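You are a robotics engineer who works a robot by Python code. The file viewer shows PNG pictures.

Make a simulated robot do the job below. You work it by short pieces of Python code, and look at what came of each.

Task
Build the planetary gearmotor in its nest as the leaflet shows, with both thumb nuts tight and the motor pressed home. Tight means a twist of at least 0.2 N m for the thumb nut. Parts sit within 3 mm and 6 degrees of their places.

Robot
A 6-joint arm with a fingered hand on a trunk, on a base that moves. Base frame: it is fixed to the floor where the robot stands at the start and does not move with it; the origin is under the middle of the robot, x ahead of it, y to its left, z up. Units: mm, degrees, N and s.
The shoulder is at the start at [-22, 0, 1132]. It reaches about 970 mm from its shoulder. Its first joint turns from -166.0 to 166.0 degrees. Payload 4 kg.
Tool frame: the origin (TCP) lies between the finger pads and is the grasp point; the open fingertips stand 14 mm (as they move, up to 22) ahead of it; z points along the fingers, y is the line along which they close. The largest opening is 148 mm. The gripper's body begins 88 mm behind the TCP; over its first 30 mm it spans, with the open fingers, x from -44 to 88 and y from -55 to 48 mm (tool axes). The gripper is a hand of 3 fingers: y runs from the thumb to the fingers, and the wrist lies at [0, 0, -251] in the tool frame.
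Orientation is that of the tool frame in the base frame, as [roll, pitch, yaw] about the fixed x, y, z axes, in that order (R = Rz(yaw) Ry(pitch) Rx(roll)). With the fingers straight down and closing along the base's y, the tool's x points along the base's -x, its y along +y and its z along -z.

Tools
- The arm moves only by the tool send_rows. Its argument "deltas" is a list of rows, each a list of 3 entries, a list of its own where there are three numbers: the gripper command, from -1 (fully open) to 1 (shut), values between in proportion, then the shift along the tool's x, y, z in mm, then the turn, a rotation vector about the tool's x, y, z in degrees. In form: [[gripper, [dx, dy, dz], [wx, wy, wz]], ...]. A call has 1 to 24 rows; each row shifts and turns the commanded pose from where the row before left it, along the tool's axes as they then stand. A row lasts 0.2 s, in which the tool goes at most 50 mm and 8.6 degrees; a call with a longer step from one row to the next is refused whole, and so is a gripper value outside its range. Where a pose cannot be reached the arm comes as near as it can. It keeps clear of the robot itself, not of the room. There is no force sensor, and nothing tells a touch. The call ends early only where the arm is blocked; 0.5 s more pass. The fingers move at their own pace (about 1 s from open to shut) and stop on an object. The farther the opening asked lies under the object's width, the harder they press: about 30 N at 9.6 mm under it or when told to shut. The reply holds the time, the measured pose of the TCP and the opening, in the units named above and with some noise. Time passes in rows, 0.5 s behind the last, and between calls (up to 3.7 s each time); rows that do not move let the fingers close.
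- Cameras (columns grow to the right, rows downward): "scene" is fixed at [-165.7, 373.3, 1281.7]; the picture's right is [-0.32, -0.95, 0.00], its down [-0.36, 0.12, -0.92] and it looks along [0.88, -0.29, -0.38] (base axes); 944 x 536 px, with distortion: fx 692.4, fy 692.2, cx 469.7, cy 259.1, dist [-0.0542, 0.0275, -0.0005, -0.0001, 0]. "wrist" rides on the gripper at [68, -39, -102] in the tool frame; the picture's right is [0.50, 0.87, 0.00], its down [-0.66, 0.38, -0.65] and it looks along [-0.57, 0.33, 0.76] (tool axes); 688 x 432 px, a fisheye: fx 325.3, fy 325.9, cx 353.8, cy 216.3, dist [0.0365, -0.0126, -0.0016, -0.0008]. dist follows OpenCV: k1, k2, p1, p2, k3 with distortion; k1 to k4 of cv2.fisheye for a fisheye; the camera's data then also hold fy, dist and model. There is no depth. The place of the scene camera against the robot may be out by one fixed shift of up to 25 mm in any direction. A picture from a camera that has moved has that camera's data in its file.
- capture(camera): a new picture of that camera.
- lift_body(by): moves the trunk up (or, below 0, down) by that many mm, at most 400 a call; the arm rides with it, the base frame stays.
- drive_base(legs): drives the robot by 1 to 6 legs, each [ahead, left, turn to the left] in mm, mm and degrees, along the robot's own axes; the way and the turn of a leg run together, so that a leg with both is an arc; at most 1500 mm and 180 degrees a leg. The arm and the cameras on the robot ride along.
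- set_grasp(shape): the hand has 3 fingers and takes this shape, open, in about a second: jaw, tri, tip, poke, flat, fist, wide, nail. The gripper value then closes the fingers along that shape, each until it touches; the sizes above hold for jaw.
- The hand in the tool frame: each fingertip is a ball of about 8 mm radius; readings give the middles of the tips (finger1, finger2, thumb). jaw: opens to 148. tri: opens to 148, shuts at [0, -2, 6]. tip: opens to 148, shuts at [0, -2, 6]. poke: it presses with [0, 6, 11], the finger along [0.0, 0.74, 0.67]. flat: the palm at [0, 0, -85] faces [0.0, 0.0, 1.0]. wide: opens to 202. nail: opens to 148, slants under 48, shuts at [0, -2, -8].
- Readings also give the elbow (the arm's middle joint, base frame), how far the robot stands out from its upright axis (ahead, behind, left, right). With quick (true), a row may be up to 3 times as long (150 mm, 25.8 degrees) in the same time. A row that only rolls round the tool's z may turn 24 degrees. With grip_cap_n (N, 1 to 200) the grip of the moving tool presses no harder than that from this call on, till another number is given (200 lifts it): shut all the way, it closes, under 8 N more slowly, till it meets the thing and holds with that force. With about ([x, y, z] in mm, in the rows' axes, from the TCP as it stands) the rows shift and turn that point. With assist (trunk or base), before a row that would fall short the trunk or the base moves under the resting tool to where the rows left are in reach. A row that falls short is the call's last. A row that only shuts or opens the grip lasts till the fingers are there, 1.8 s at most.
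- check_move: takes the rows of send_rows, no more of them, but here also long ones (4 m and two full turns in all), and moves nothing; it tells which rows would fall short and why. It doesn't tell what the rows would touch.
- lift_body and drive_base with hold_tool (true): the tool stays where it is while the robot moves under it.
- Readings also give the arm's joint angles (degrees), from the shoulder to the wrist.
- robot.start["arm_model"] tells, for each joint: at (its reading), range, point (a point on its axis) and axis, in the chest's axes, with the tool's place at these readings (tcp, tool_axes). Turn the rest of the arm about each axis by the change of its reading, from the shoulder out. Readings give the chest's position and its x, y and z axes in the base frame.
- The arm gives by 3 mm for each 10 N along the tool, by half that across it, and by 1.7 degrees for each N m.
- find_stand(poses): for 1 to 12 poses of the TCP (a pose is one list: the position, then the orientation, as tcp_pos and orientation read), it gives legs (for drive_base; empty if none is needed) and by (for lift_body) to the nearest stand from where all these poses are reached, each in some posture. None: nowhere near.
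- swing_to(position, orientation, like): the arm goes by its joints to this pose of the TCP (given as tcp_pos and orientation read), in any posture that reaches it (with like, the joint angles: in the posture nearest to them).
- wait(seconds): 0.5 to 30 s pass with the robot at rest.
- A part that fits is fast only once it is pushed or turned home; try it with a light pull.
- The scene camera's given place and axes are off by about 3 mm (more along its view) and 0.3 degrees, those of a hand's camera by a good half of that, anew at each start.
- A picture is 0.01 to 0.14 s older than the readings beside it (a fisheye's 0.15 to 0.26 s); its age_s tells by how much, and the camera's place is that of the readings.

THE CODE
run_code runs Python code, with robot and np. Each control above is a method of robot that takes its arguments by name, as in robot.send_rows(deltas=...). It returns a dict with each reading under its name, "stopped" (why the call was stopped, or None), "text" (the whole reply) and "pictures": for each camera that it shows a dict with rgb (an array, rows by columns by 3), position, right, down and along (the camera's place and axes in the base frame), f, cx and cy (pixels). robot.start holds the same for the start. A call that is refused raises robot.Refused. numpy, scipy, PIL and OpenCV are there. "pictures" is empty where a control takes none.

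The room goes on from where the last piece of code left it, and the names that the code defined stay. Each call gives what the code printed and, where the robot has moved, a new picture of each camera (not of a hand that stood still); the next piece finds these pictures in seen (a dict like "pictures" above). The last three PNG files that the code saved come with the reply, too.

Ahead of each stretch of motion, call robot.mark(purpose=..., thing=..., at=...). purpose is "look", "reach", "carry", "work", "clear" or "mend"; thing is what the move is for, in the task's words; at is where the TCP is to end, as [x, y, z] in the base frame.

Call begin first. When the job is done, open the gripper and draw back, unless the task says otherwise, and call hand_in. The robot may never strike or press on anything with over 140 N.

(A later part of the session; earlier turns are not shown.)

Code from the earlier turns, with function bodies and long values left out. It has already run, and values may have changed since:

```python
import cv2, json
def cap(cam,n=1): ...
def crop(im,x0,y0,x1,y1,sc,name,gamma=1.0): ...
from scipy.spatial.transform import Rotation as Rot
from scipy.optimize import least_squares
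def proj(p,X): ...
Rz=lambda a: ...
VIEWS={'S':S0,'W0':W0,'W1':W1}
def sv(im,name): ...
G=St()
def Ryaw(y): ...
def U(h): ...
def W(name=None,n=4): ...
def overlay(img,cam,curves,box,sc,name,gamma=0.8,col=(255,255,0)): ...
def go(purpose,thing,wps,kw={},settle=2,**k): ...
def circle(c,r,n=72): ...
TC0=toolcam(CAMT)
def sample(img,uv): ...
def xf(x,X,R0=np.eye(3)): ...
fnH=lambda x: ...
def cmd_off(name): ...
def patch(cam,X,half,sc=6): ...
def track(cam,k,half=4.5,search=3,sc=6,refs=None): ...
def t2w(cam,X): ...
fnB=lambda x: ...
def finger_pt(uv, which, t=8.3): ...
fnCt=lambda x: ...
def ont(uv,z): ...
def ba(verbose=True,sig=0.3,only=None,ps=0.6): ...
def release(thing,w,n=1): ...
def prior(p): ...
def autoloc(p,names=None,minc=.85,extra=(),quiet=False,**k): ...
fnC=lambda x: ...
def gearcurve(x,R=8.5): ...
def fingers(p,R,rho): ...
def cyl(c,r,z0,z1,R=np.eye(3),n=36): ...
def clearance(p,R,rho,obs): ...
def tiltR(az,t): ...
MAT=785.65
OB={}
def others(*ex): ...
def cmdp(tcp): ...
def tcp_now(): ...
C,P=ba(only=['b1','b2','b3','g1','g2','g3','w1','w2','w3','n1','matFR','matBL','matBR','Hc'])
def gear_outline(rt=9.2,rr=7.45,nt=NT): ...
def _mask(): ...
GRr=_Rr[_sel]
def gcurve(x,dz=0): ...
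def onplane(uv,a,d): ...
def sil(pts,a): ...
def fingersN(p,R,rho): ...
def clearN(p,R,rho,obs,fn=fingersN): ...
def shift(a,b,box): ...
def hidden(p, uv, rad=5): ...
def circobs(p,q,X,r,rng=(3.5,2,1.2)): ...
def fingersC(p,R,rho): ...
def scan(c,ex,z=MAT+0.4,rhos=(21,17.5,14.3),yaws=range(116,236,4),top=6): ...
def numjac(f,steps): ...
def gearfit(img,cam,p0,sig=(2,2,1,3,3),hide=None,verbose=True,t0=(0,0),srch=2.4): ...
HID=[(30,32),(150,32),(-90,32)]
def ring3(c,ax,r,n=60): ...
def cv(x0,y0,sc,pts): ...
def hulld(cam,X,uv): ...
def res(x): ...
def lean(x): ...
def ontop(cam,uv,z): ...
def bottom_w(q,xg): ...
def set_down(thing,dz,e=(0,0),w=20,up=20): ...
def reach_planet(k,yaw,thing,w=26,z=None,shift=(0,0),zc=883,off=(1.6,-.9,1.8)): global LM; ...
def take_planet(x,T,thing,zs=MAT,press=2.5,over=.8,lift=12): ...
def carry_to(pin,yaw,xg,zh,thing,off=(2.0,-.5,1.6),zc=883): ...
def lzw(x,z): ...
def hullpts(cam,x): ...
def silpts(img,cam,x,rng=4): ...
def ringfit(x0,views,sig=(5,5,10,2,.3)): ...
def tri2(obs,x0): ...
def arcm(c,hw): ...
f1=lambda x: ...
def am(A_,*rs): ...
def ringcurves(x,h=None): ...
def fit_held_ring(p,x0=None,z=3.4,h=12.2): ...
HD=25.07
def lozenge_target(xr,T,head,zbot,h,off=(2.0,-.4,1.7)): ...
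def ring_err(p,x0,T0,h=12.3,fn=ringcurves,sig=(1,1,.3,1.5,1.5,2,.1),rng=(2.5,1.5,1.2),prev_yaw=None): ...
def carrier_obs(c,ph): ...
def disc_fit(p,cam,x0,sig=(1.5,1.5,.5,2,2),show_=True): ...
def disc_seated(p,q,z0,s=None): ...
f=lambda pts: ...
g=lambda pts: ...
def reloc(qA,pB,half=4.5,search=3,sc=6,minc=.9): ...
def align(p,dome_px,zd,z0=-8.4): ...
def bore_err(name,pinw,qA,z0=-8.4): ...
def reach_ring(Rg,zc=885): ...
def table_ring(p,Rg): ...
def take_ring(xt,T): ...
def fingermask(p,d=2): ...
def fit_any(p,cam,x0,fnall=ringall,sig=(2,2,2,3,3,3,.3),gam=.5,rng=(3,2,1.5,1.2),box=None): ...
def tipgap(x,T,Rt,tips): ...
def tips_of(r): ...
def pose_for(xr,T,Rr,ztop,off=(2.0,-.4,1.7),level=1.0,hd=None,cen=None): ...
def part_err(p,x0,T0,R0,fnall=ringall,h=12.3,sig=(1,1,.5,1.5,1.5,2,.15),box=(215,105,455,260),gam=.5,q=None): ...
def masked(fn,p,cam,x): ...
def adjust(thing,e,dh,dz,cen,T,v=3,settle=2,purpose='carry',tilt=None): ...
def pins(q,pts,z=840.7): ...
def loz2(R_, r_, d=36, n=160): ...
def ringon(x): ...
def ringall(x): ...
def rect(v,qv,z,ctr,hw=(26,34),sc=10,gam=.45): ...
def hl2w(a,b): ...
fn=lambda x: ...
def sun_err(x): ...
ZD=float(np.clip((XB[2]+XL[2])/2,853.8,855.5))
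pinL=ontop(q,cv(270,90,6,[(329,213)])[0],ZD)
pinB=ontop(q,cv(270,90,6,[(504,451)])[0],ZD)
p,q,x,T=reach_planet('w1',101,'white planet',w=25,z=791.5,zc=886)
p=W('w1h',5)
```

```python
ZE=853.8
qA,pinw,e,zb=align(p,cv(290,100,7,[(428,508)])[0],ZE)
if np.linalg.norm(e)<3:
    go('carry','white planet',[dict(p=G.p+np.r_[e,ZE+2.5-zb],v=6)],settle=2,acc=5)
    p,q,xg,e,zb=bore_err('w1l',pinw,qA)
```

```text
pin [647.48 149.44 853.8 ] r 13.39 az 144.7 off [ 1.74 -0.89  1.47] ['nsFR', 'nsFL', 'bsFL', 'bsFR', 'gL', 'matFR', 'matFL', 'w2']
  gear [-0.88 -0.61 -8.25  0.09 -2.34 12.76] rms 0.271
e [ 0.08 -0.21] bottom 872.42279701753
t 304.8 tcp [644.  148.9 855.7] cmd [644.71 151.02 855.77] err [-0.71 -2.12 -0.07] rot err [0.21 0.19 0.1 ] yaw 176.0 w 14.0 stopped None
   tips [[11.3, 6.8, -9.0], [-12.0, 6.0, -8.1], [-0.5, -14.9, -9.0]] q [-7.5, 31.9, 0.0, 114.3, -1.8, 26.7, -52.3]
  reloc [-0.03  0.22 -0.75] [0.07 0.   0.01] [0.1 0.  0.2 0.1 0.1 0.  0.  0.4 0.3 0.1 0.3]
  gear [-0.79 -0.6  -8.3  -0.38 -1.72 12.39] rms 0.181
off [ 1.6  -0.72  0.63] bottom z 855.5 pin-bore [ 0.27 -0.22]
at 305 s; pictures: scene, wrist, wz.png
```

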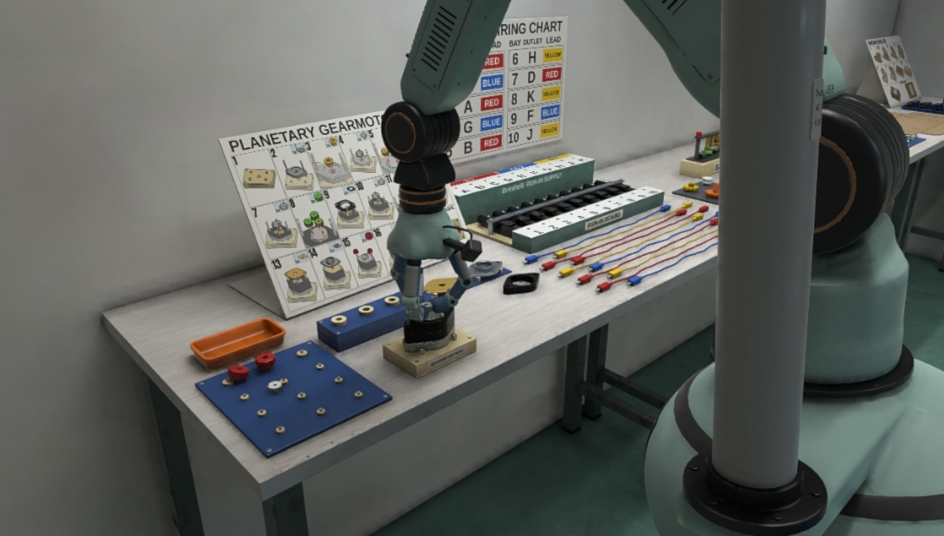

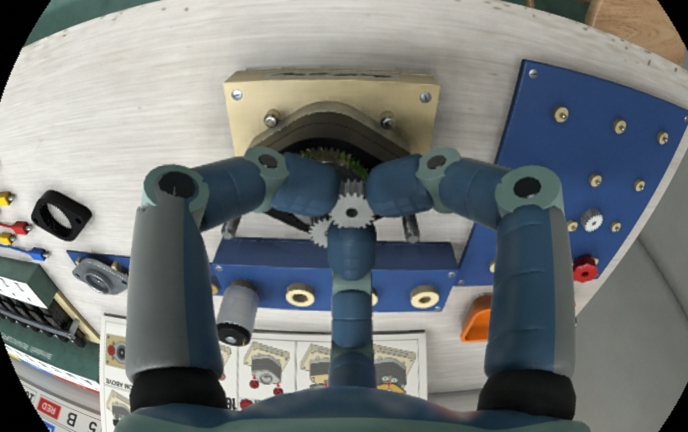

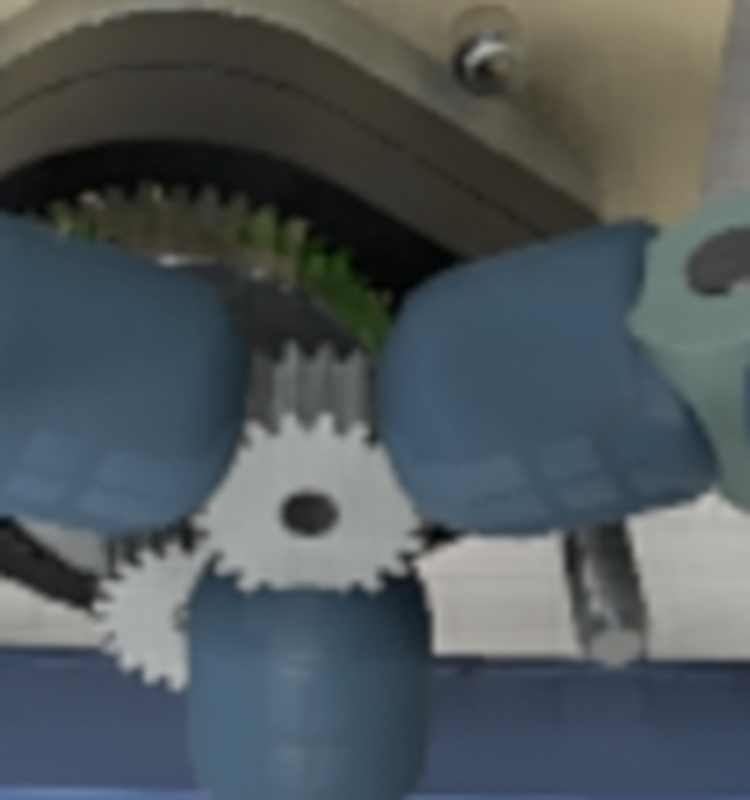

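```python
pa=set_down('white planet',3.9,e=e*.8,up=24)
p=W('w1d',5); crop(p['f32'],280,110,430,250,6,'wz.png',0.8)
```

```text
w 14.1
t 308.0 tcp [645.5 148.5 875.2] cmd [644.92 150.84 875.87] err [ 0.58 -2.34 -0.67] rot err [0.02 0.3  0.2 ] yaw 176.0 w 23.9 stopped None
   tips [[16.6, 10.4, -8.4], [-17.1, 10.5, -8.7], [-0.2, -19.5, -9.2]] q [-7.4, 29.3, 0.0, 114.4, -1.6, 29.2, -52.5]
at 308 s; pictures: scene, wrist, wz.png
```

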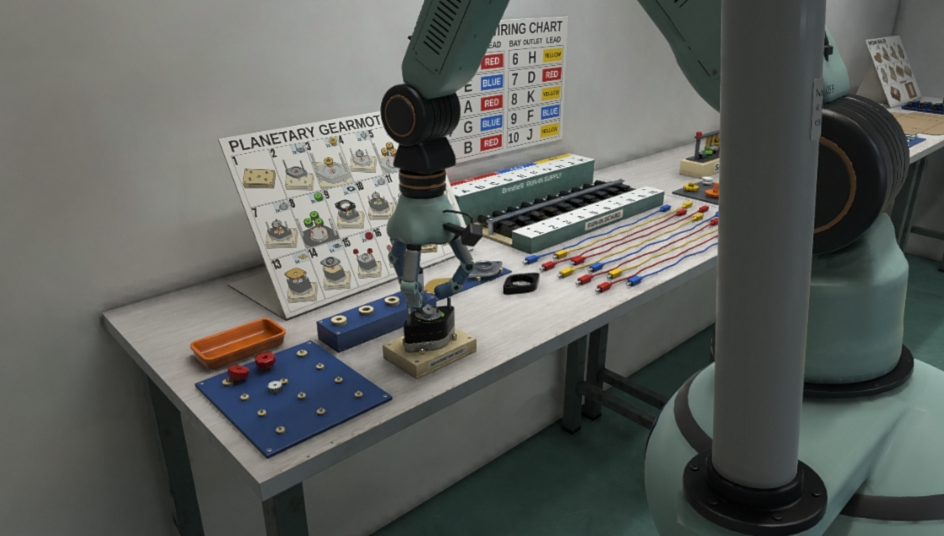

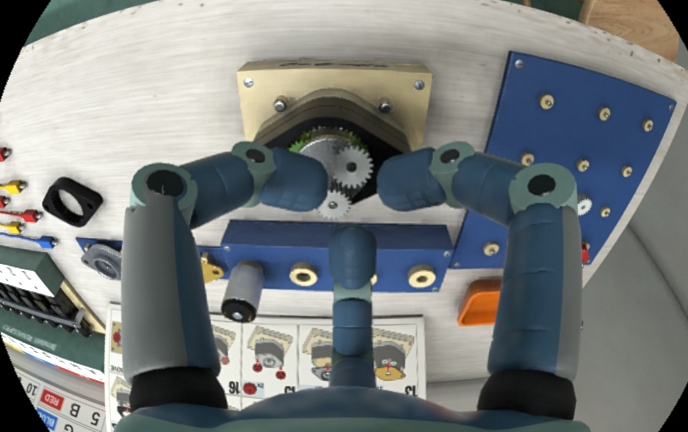

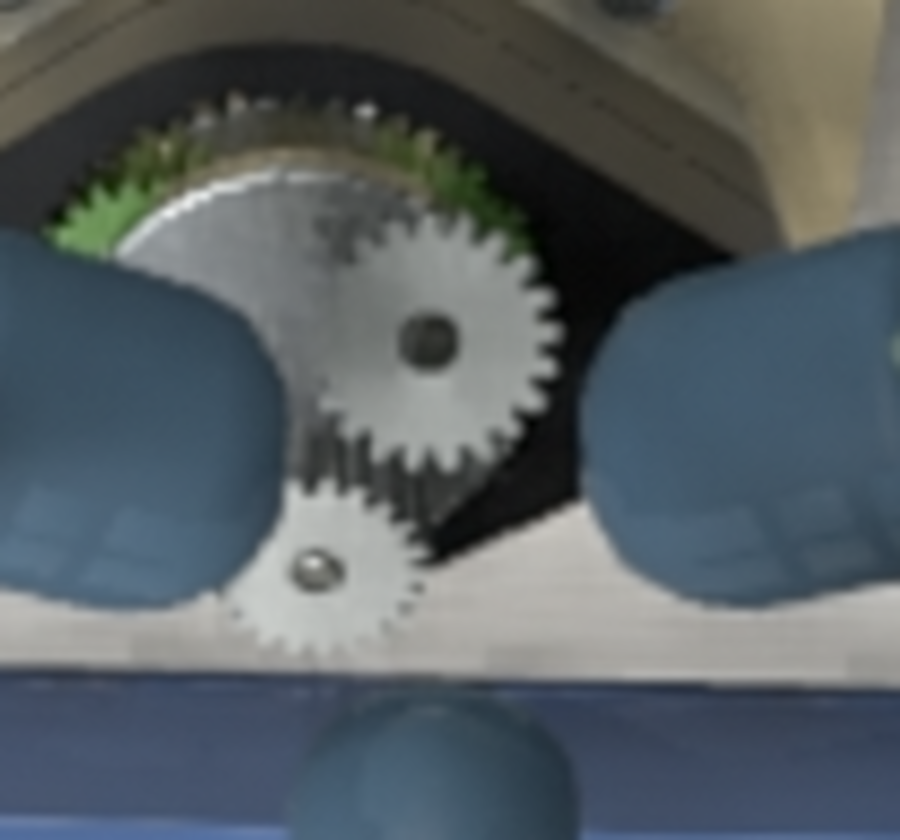

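```python
p=W('w1d',8); q=autoloc(p); print(t2w(q,[0,0,0])-G.p)
crop(p['f32'],310,125,395,230,12,'wz.png',0.8)
s=cap('scene',12); crop(s['f32'],400,290,460,335,20,'sz.png',0.7)
```

```text
loc shift [-0.13 -1.22 -1.14] [ 0.02 -0.07 -0.01] {'nsFR': 0.1, 'nsFL': 0.16, 'bsFL': 0.44, 'bsFR': 0.09, 'gL': 0.25, 'matFR': 0.22, 'matFL': 0.39, 'w2': 0.15}
[ 1.69 -1.02  0.77]
at 308 s; pictures: wz.png, sz.png
```

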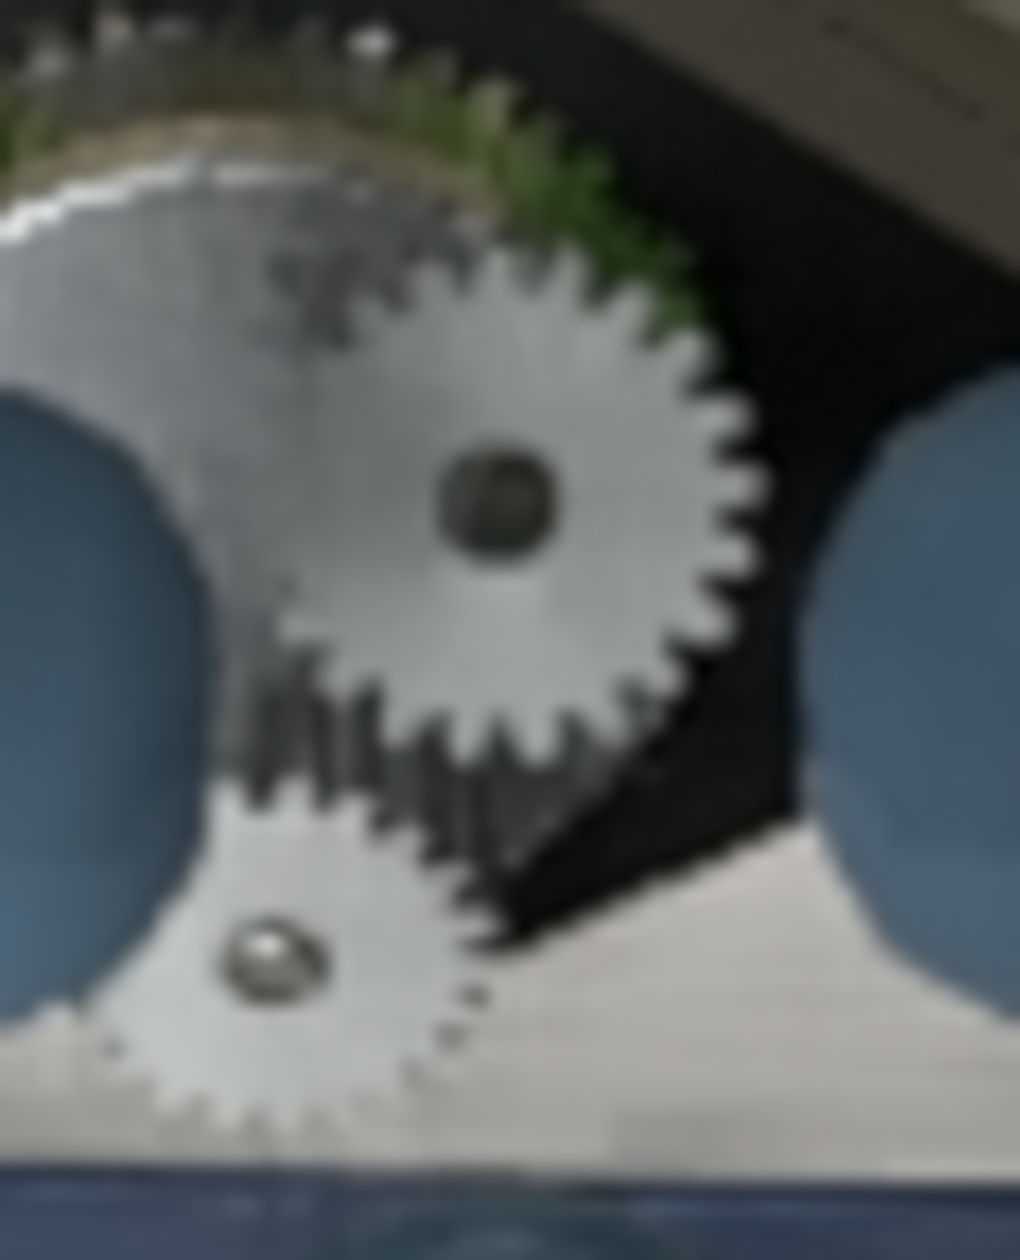

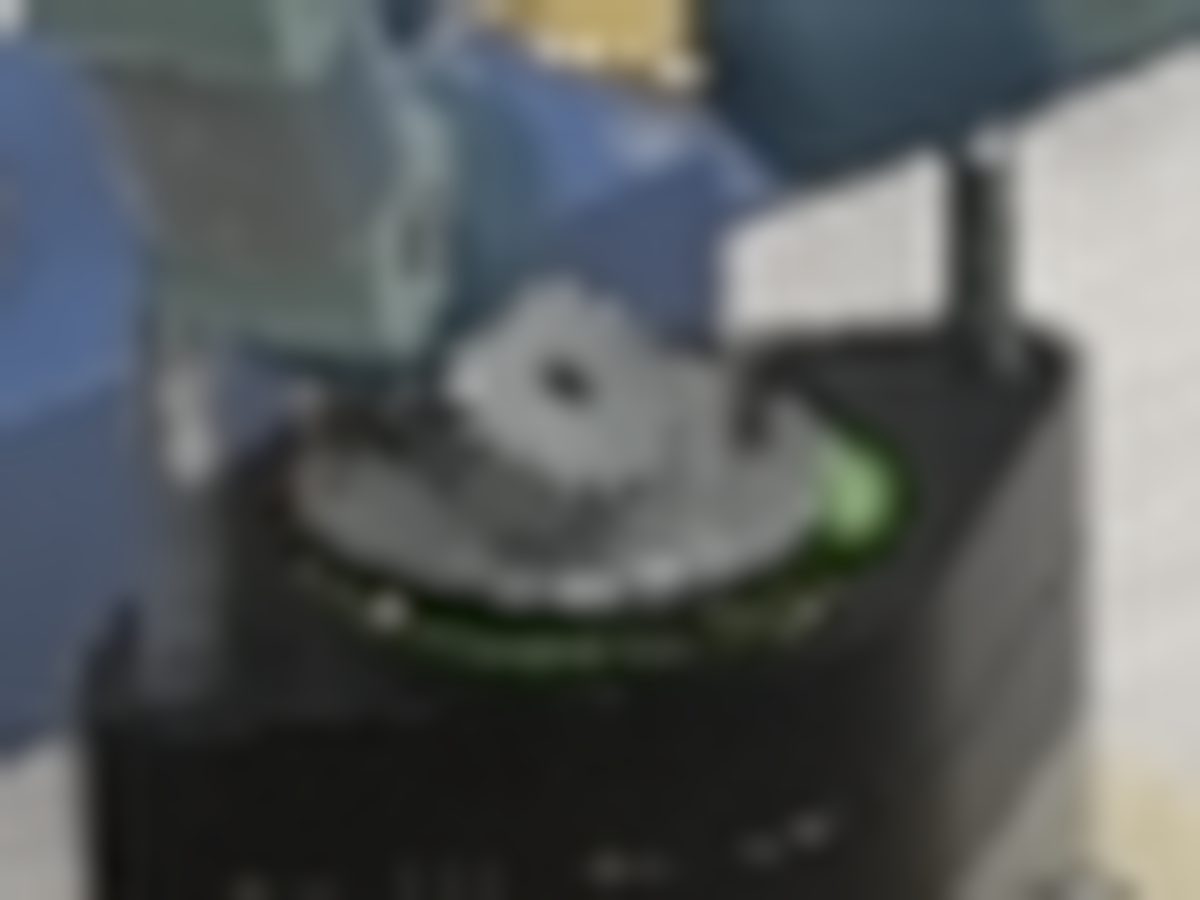

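```python
Xc,rr=tri2([(q,cv(310,125,12,[(498,505)])[0]),(C['S'],cv(400,290,20,[(565,383)])[0])],pinL); print(Xc,rr)
XBn=ontop(q,cv(310,125,12,[(274,962)])[0],855.3); print('back pin',XBn)
qh=autoloc(VIEWS['w1h'],quiet=True); XLn=ontop(qh,cv(290,100,7,[(428,508)])[0],855.3); print('left pin',XLn,'face centre rel pin (head,left,z)',(Rz(-HD)@(Xc-XLn)).round(2))
# fit the tooth tips of the face
tips=cv(310,125,12,[(503,243),(574,246),(650,283),(712,335),(752,410),(770,483),(758,563),(733,632),(688,692),(540,770),(465,768),(395,742),(328,695),(280,628),(425,262),(355,308)])
def res(y):
    Rm=Rot.from_rotvec(np.radians([y[3],y[4],0])).as_matrix(); n=Rm[:,2]
    o=q['position']; out=[]
    for u in tips:
        d=ontop(q,u,850)-o; t=((y[:3]-o)@n)/(d@n); out.append(np.linalg.norm(o+t*d-y[:3])-y[5])
    return np.r_[np.array(out)/.1,(proj(q,y[:3])[0]-cv(310,125,12,[(498,505)])[0])/.2,(proj(C['S'],y[:3])[0]-cv(400,290,20,[(565,383)])[0])/.3]
s_=least_squares(res,np.r_[Xc,np.degrees(np.cross([0,0,1],-U(HD)))*.65][:5].tolist()+[8.3]); y=s_.x
n=Rot.from_rotvec(np.radians([y[3],y[4],0])).as_matrix()[:,2]; print(y,'tilt',np.degrees(np.arccos(n[2])),'toward',np.degrees(np.arctan2(n[1],n[0]))%360,np.sqrt(np.mean(s_.fun**2)))
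print('bottom centre rel pin',(Rz(-HD)@(y[:3]-9*n-XLn)).round(2))
Rm=Rot.from_rotvec(np.radians([y[3],y[4],0])).as_matrix()
cur=[circle((0,0,0),8.2,40)@Rm.T+y[:3],circle((0,0,-9),8.2,40)@Rm.T+y[:3],np.array([XLn-[0,0,k] for k in range(10)])]
overlay(s['f32'],C['S'],cur,(400,290,460,335),20,'sz.png',gamma=.7);
```

```text
[642.93 146.78 860.78] [-0.04 -0.07 -0.21 -0.12]
back pin [669.63 149.63 855.3 ]
left pin [646.59 149.02 855.3 ] face centre rel pin (head,left,z) [-4.27 -0.48  5.48]
[642.67 147.   861.05  32.35 -26.67   9.42] tilt 41.92945879340501 toward 230.49828620162737 1.0408458737444928
bottom centre rel pin [ 1.02  2.41 -0.94]
at 308 s; pictures: sz.png
```

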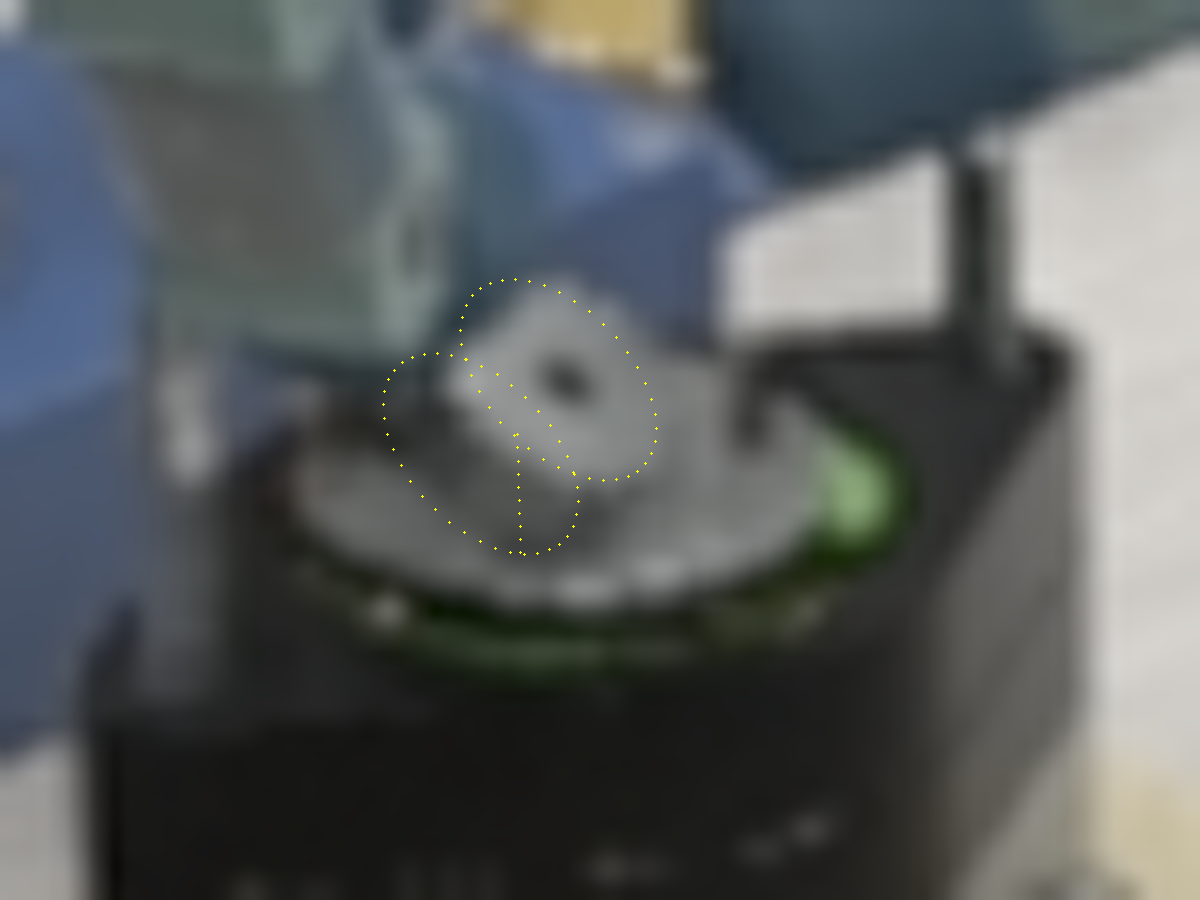

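```python
print('template radius',GRr.max())
sw=U(32); tip2=np.array([-17.1,10.2,-8.3]); off=np.array([1.7,-.9,1.2])
def tip_at(a,zb): return np.r_[XLn[:2]+sw[:2]*a,zb+.2]-np.r_[(G.R@tip2)[:2],0]-off
c0=tip_at(-3,868)
go('mend','white planet',[dict(p=np.r_[c0[:2]+(G.p[:2]-c0[:2])*.25,G.p[2]-2],v=10,b=4),dict(p=c0,v=6)],settle=3,acc=6)
p=W('w1m0',6); q=autoloc(p); t2=t2w(q,tips_of(G.last)[1]); print('tip2 rel pin',(Rz(-32)@(t2-XLn)).round(2),t2[2]-8.4)
crop(p['f32'],290,140,420,280,8,'wz.png',0.8)
s=cap('scene',8); crop(s['f32'],400,280,470,335,16,'sz.png',0.7)
```

```text
template radius 9.990620601344043
t 309.7 tcp [625.1 137.6 869. ] cmd [624.58 139.35 867.  ] err [ 0.52 -1.75  2.  ] rot err [0.02 0.3  0.2 ] yaw 176.0 w 23.9 stopped None
   tips [[16.6, 10.4, -8.4], [-17.1, 10.5, -8.7], [-0.2, -19.5, -9.2]] q [-7.5, 28.4, 0.0, 118.9, -1.9, 25.6, -52.2]
  loc shift [ 0.73 -0.99 -0.37] [-0.01  0.01  0.  ] {'nsFR': 0.45, 'nsFL': 0.16, 'bsFL': 0.35, 'bsFR': 0.14, 'gL': 0.29, 'matFR': 0.35, 'matFL': 0.53}
tip2 rel pin [-2.06 -0.15 21.97] 868.8737008728607
at 310 s; pictures: scene, wrist, wz.png, sz.png
```

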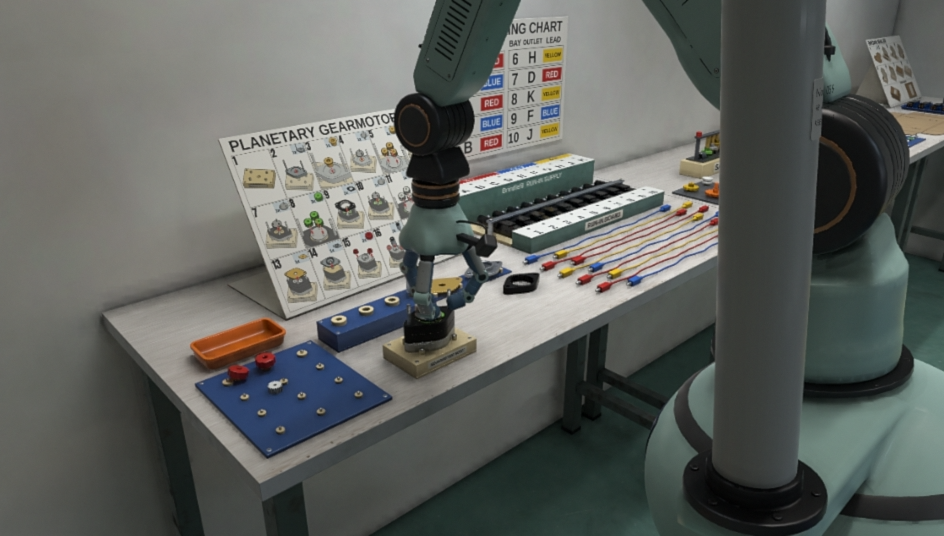

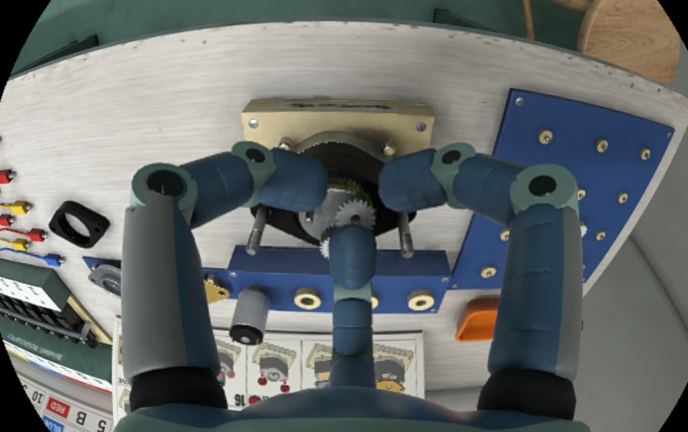

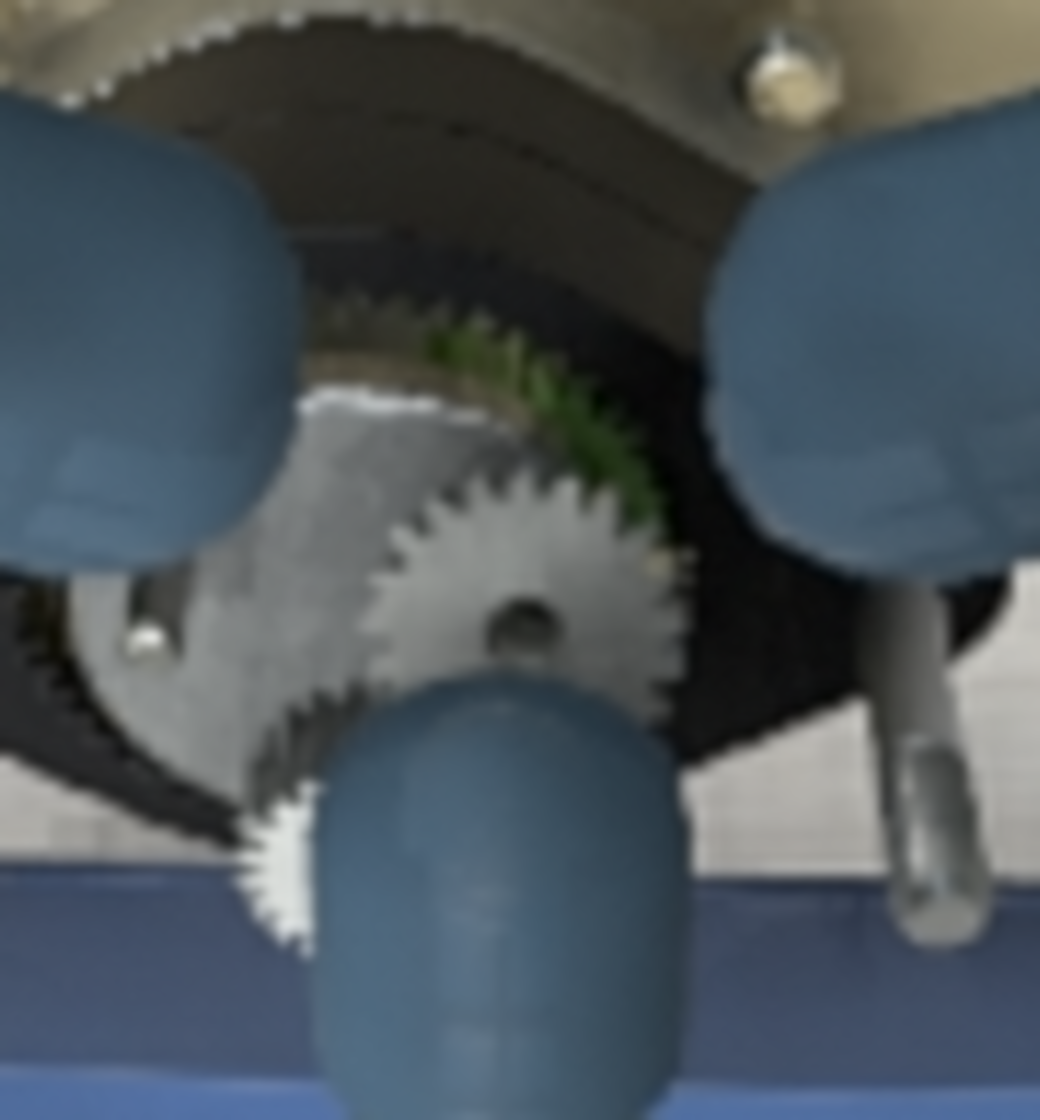

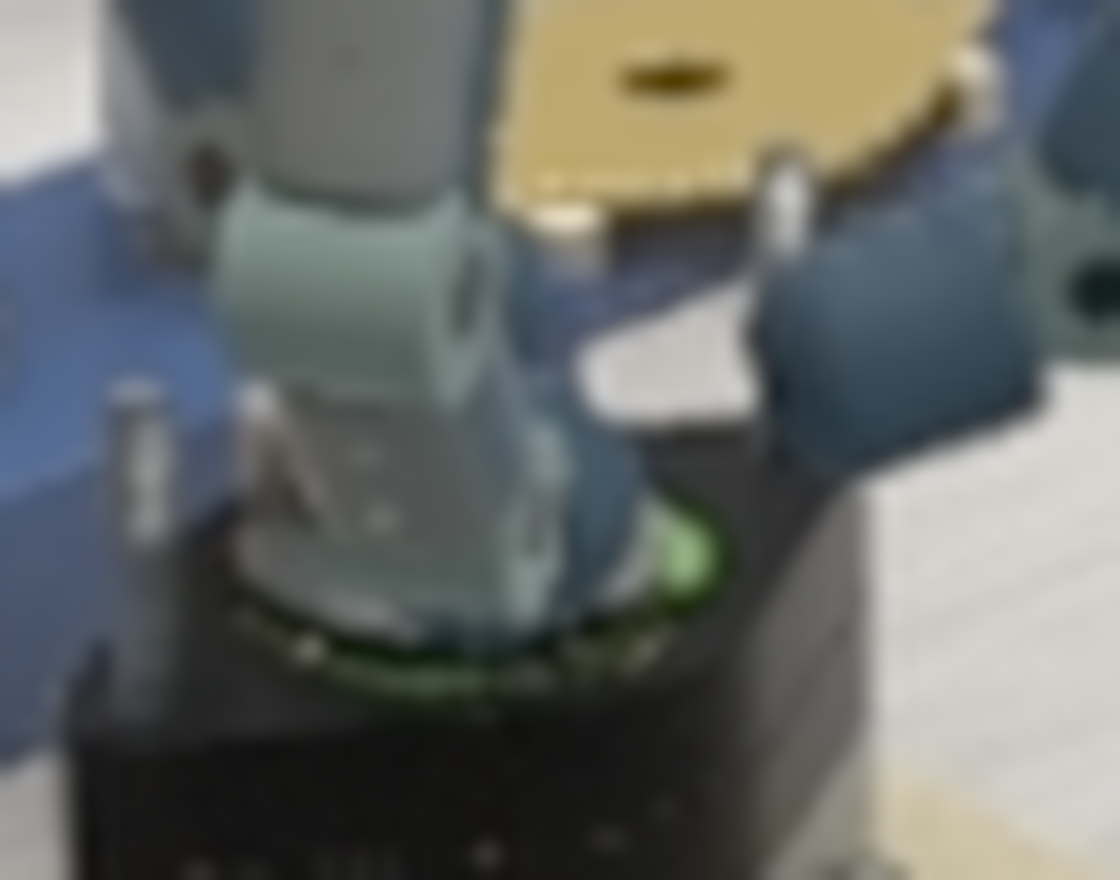

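```python
qd=autoloc(VIEWS['w1d'],quiet=True)
Xc2,rr=tri2([(qd,cv(310,125,12,[(498,505)])[0]),(q,cv(290,140,8,[(527,628)])[0])],Xc); print(Xc2,rr,(Rz(-HD)@(Xc2-XLn)).round(2))
a0,z0_=-2.06,868.9; p0=G.p.copy()
at=lambda a,z: p0+sw*(a-a0)+[0,0,z-z0_]
go('mend','white planet',[dict(p=at(-2,866.0),v=2.5,b=.6),dict(p=at(3.2,863.6),v=1.5,b=1),dict(p=at(6.8,860.8),v=1.5)],settle=2,acc=6)
p=W('w1m1',6); q=autoloc(p); t2=t2w(q,tips_of(G.last)[1]); print('tip2 rel pin',(Rz(-32)@(t2-XLn)).round(2),t2[2]-8.4)
crop(p['f32'],290,140,420,280,8,'wz.png',0.8)
```

```text
[643.98 147.47 858.83] [ 0.34 -0.02 -0.36  0.02] [-3.02 -0.3   3.53]
t 312.0 tcp [631.9 141.9 859.8] cmd [632.09 144.05 858.9 ] err [-0.19 -2.15  0.9 ] rot err [0.02 0.3  0.2 ] yaw 176.0 w 23.9 stopped None
   tips [[16.6, 10.4, -8.4], [-17.1, 10.5, -8.7], [-0.2, -19.5, -9.2]] q [-7.6, 30.2, 0.0, 117.3, -1.9, 25.4, -52.1]
  loc shift [-0.12 -1.07 -0.55] [-0.01 -0.01 -0.  ] {'nsFR': 0.31, 'nsFL': 0.12, 'bsFL': 0.42, 'bsFR': 0.25, 'gL': 0.19, 'matFR': 0.27, 'matFL': 0.52}
tip2 rel pin [ 5.94  0.31 13.59] 860.4909028571224
at 312 s; pictures: scene, wrist, wz.png
```

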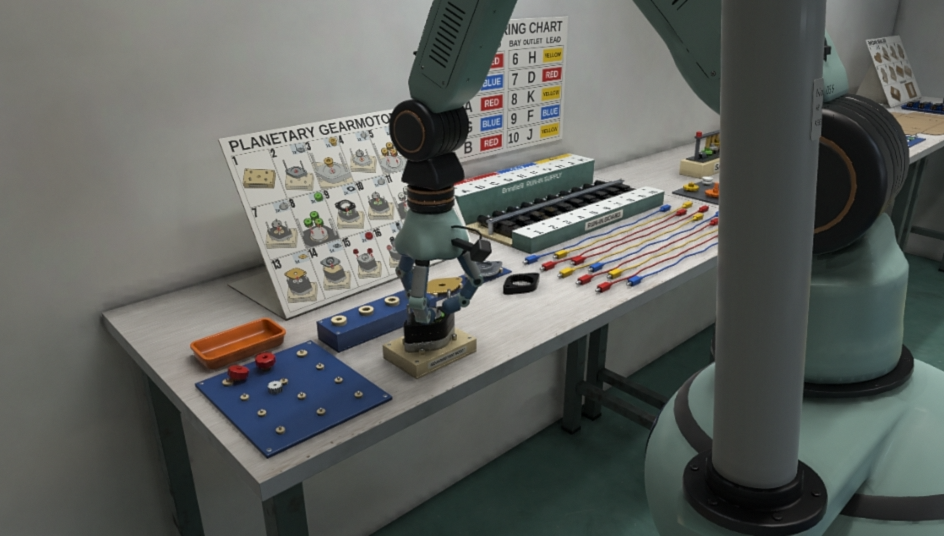

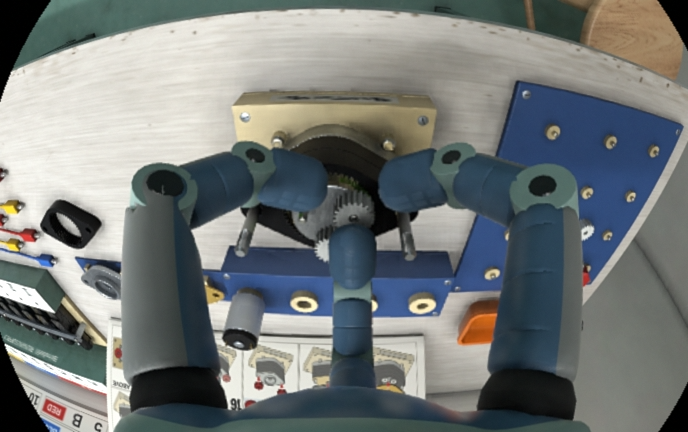

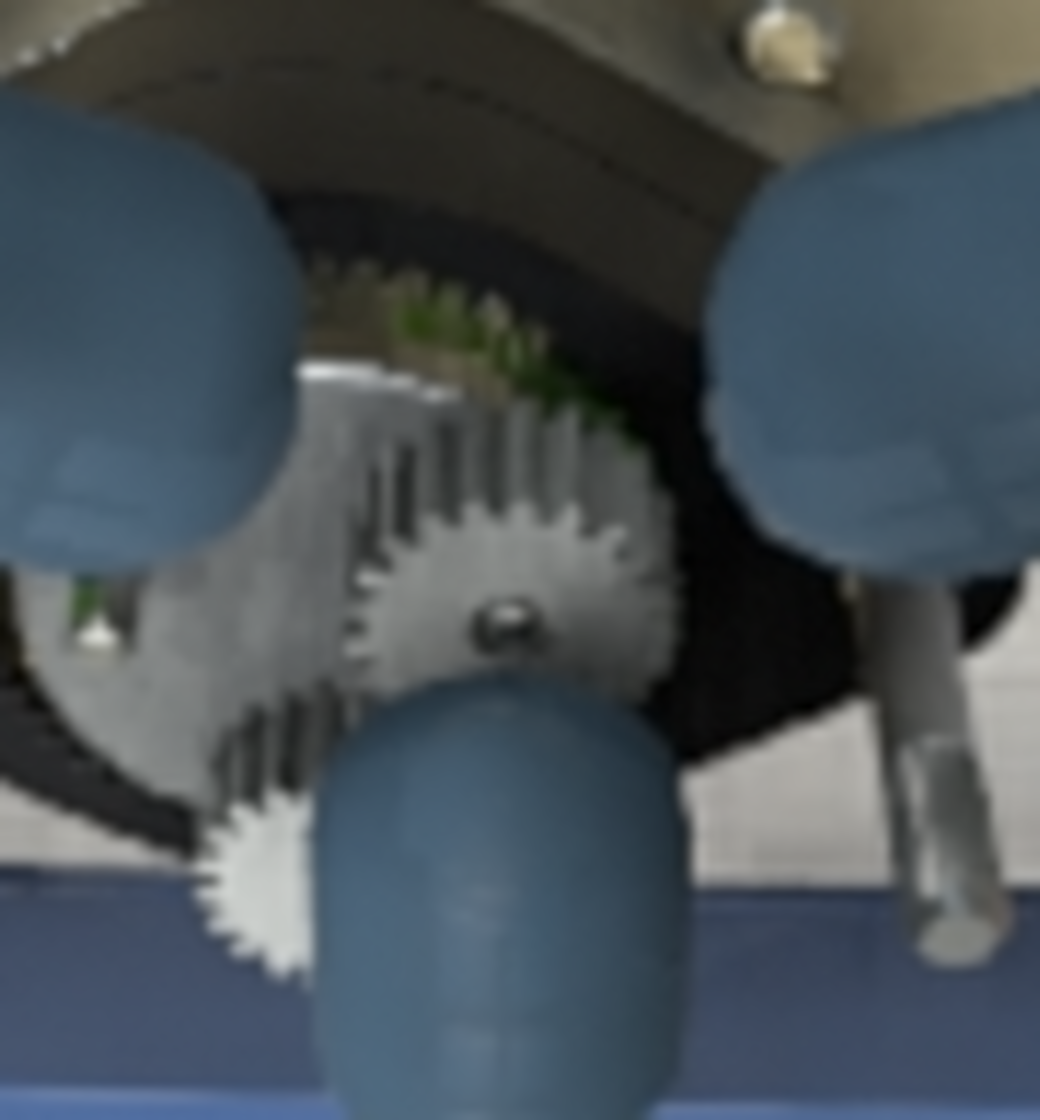

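```python
XL=ontop(q,cv(290,140,8,[(508,630)])[0],855.3); XR=ontop(q,cv(290,140,8,[(101,632)])[0],855.3); print(XL,XR,np.linalg.norm(XL-XR))
v=VIEWS['pre']; qp=reloc(qA,v); xg_=gearfit(v['f32'],TC0,np.array([0,-.3,-8.4]),sig=(2,2,.3,10,10),hide=HID); print(t2w(qp,[0,0,0])-v['cmd'][0],bottom_w(qp,xg_),pinw)
a=cv2.resize(VIEWS['w1l']['f32'][160:260,300:410],None,fx=6,fy=6,interpolation=cv2.INTER_CUBIC); b=cv2.resize(v['f32'][160:260,300:410],None,fx=6,fy=6,interpolation=cv2.INTER_CUBIC)
sv(np.clip(np.hstack([a,b]),0,255).astype(np.uint8),'wz.png')
crop(VIEWS['w1held']['f32'],370,200,490,325,9,'n1.png',0.6)
crop(VIEWS['w3_at']['f32'],480,30,670,240,6,'n2.png',0.6)
print(P['n1'] if 'n1' in P else None,P['n2'] if 'n2' in P else None,OB['n1'].min(0),OB['n1'].max(0),OB['n2'].min(0),OB['n2'].max(0))
```

```text
[647.22 149.46 855.3 ] [657.22 129.44 855.3 ] 22.381110070115696
  reloc [-0.1   0.67  0.87] [ 0.01 -0.03  0.01] [0.2 0.1 0.2 0.1 0.1 0.2 0.3 0.1 0.2]
  gear [-0.33 -0.79 -8.45 -1.11 -4.7  11.05] rms 0.134
[ 1.65 -0.28  2.33] [647.62 149.89 853.48] [647.48 149.44 853.8 ]
[665.7  400.83 802.16] [681.24 365.93 804.34] [650.25 386.   787.36] [680.6  416.88 806.78] [666.87 350.99 793.55] [695.87 379.99 804.55]
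at 312 s; pictures: wz.png, n1.png, n2.png
```

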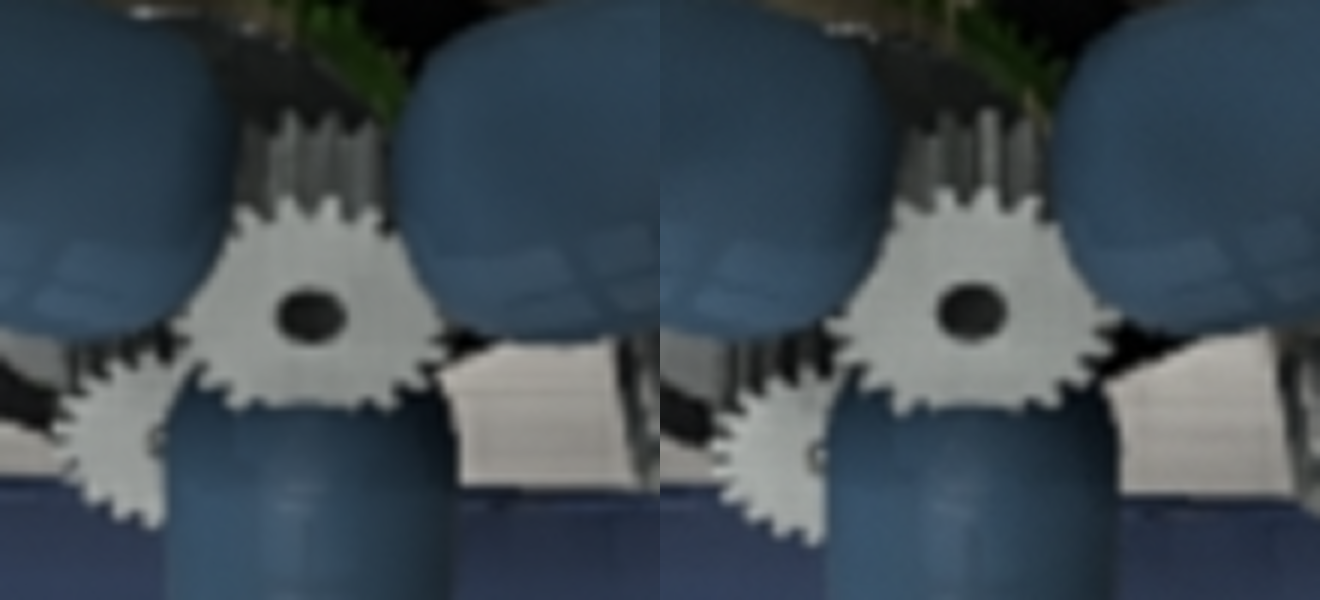

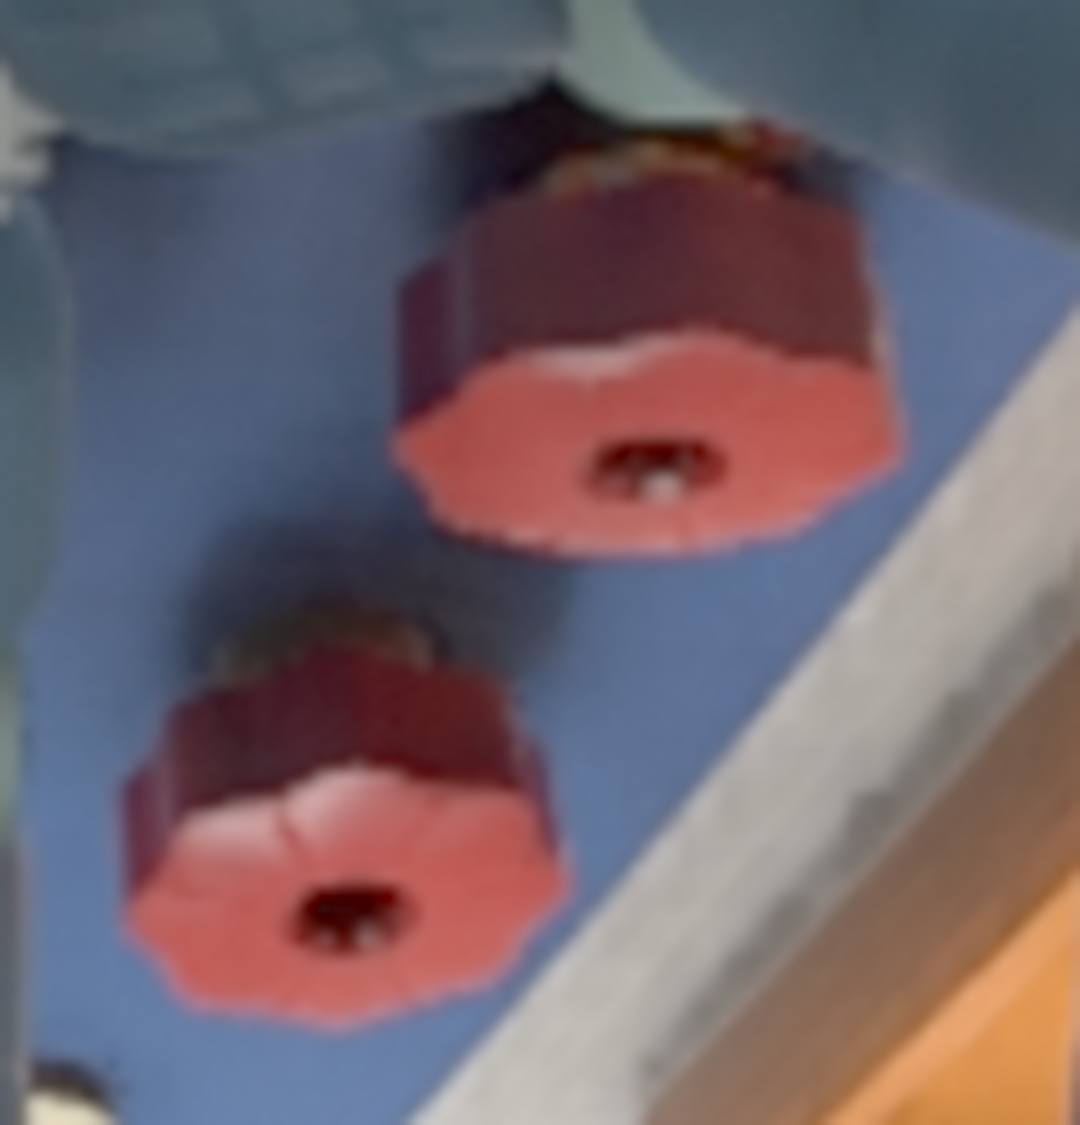

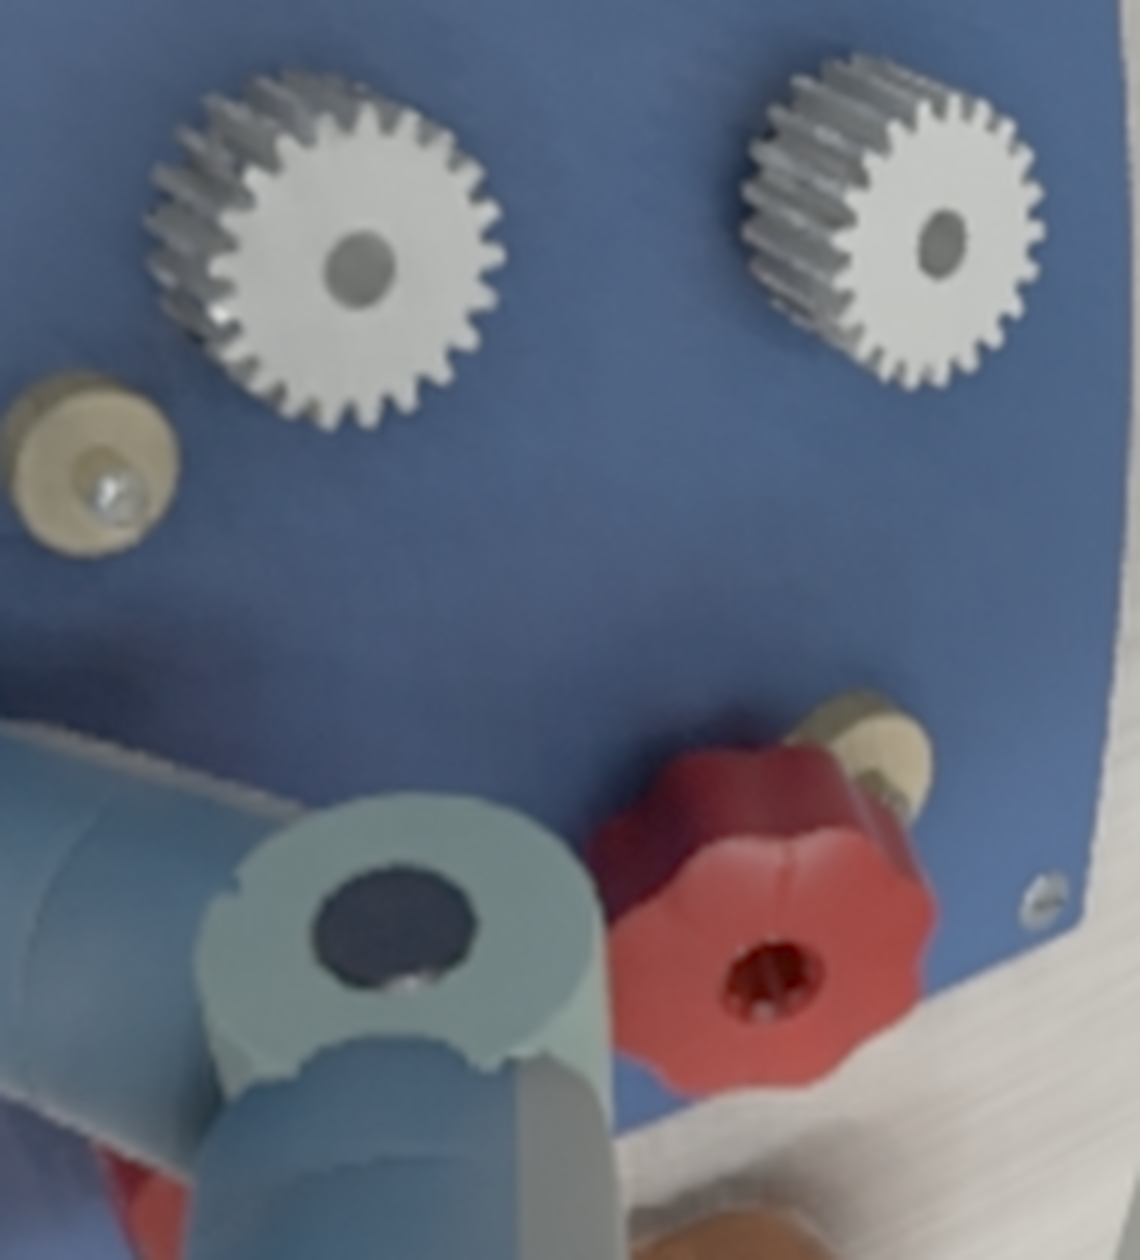

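```python
ob=others('w2')
for sh in (0,1.5,2.5):
  for rho in (19,18):
    print(sh,rho,[(yw,clearN(np.r_[P['w2'][:2]-sh*U(28)[:2],MAT+.4],Ryaw(yw),rho,ob,fingersC)) for yw in (175,177,178,179,181)])
```

```text
0 19 [(175, (-2.2, 'n2')), (177, (-0.8, 'n2')), (178, (-0.2, 'n2')), (179, (-0.0, 'n1')), (181, (-1.1, 'n1'))]
0 18 [(175, (-1.8, 'n2')), (177, (-0.4, 'n2')), (178, (0.3, 'n2')), (179, (0.5, 'n1')), (181, (-0.4, 'n1'))]
1.5 19 [(175, (-1.5, 'n2')), (177, (-0.2, 'n2')), (178, (0.5, 'n2')), (179, (0.8, 'n1')), (181, (-0.1, 'n1'))]
1.5 18 [(175, (-1.0, 'n2')), (177, (0.2, 'n2')), (178, (0.9, 'n2')), (179, (1.4, 'n1')), (181, (0.5, 'n1'))]
2.5 19 [(175, (-1.0, 'n2')), (177, (0.2, 'n2')), (178, (0.9, 'n2')), (179, (1.4, 'n1')), (181, (0.6, 'n1'))]
2.5 18 [(175, (-0.4, 'n2')), (177, (0.7, 'n2')), (178, (1.3, 'n2')), (179, (2.0, 'n2')), (181, (1.2, 'n1'))]
at 312 s; pictures: none, as the robot has not moved
```

```python
pinR=XR.copy()
p,q,x,T=reach_planet('w2',179,'white planet',w=22,z=MAT+5,shift=-1.2*U(28)[:2],zc=884)
print(clearN(np.r_[T[:2],MAT+.4],G.R,19,ob,fingersC))
crop(p['f32'],270,190,440,350,6,'n1.png',0.7)
```

```text
t 315.3 tcp [620.4 356.4 789.5] cmd [619.99 357.99 788.85] err [ 0.41 -1.59  0.65] rot err [-0.  -0.2 -0. ] yaw 179.0 w 23.5 stopped None
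   tips [[16.0, 8.8, -7.7], [-16.2, 10.1, -9.0], [-0.2, -19.5, -9.2]] q [-26.4, 51.9, 0.0, 85.2, -5.7, 36.3, -33.4]
no landmarks
off [2.46 0.1  2.33]
  gear [624.79 358.75 794.66  -0.71   0.82  15.49] rms 0.124
in tool [-2.33  0.7  -3.49]
(-0.4, 'n1')
at 315 s; pictures: scene, wrist, wz.png, n1.png
```

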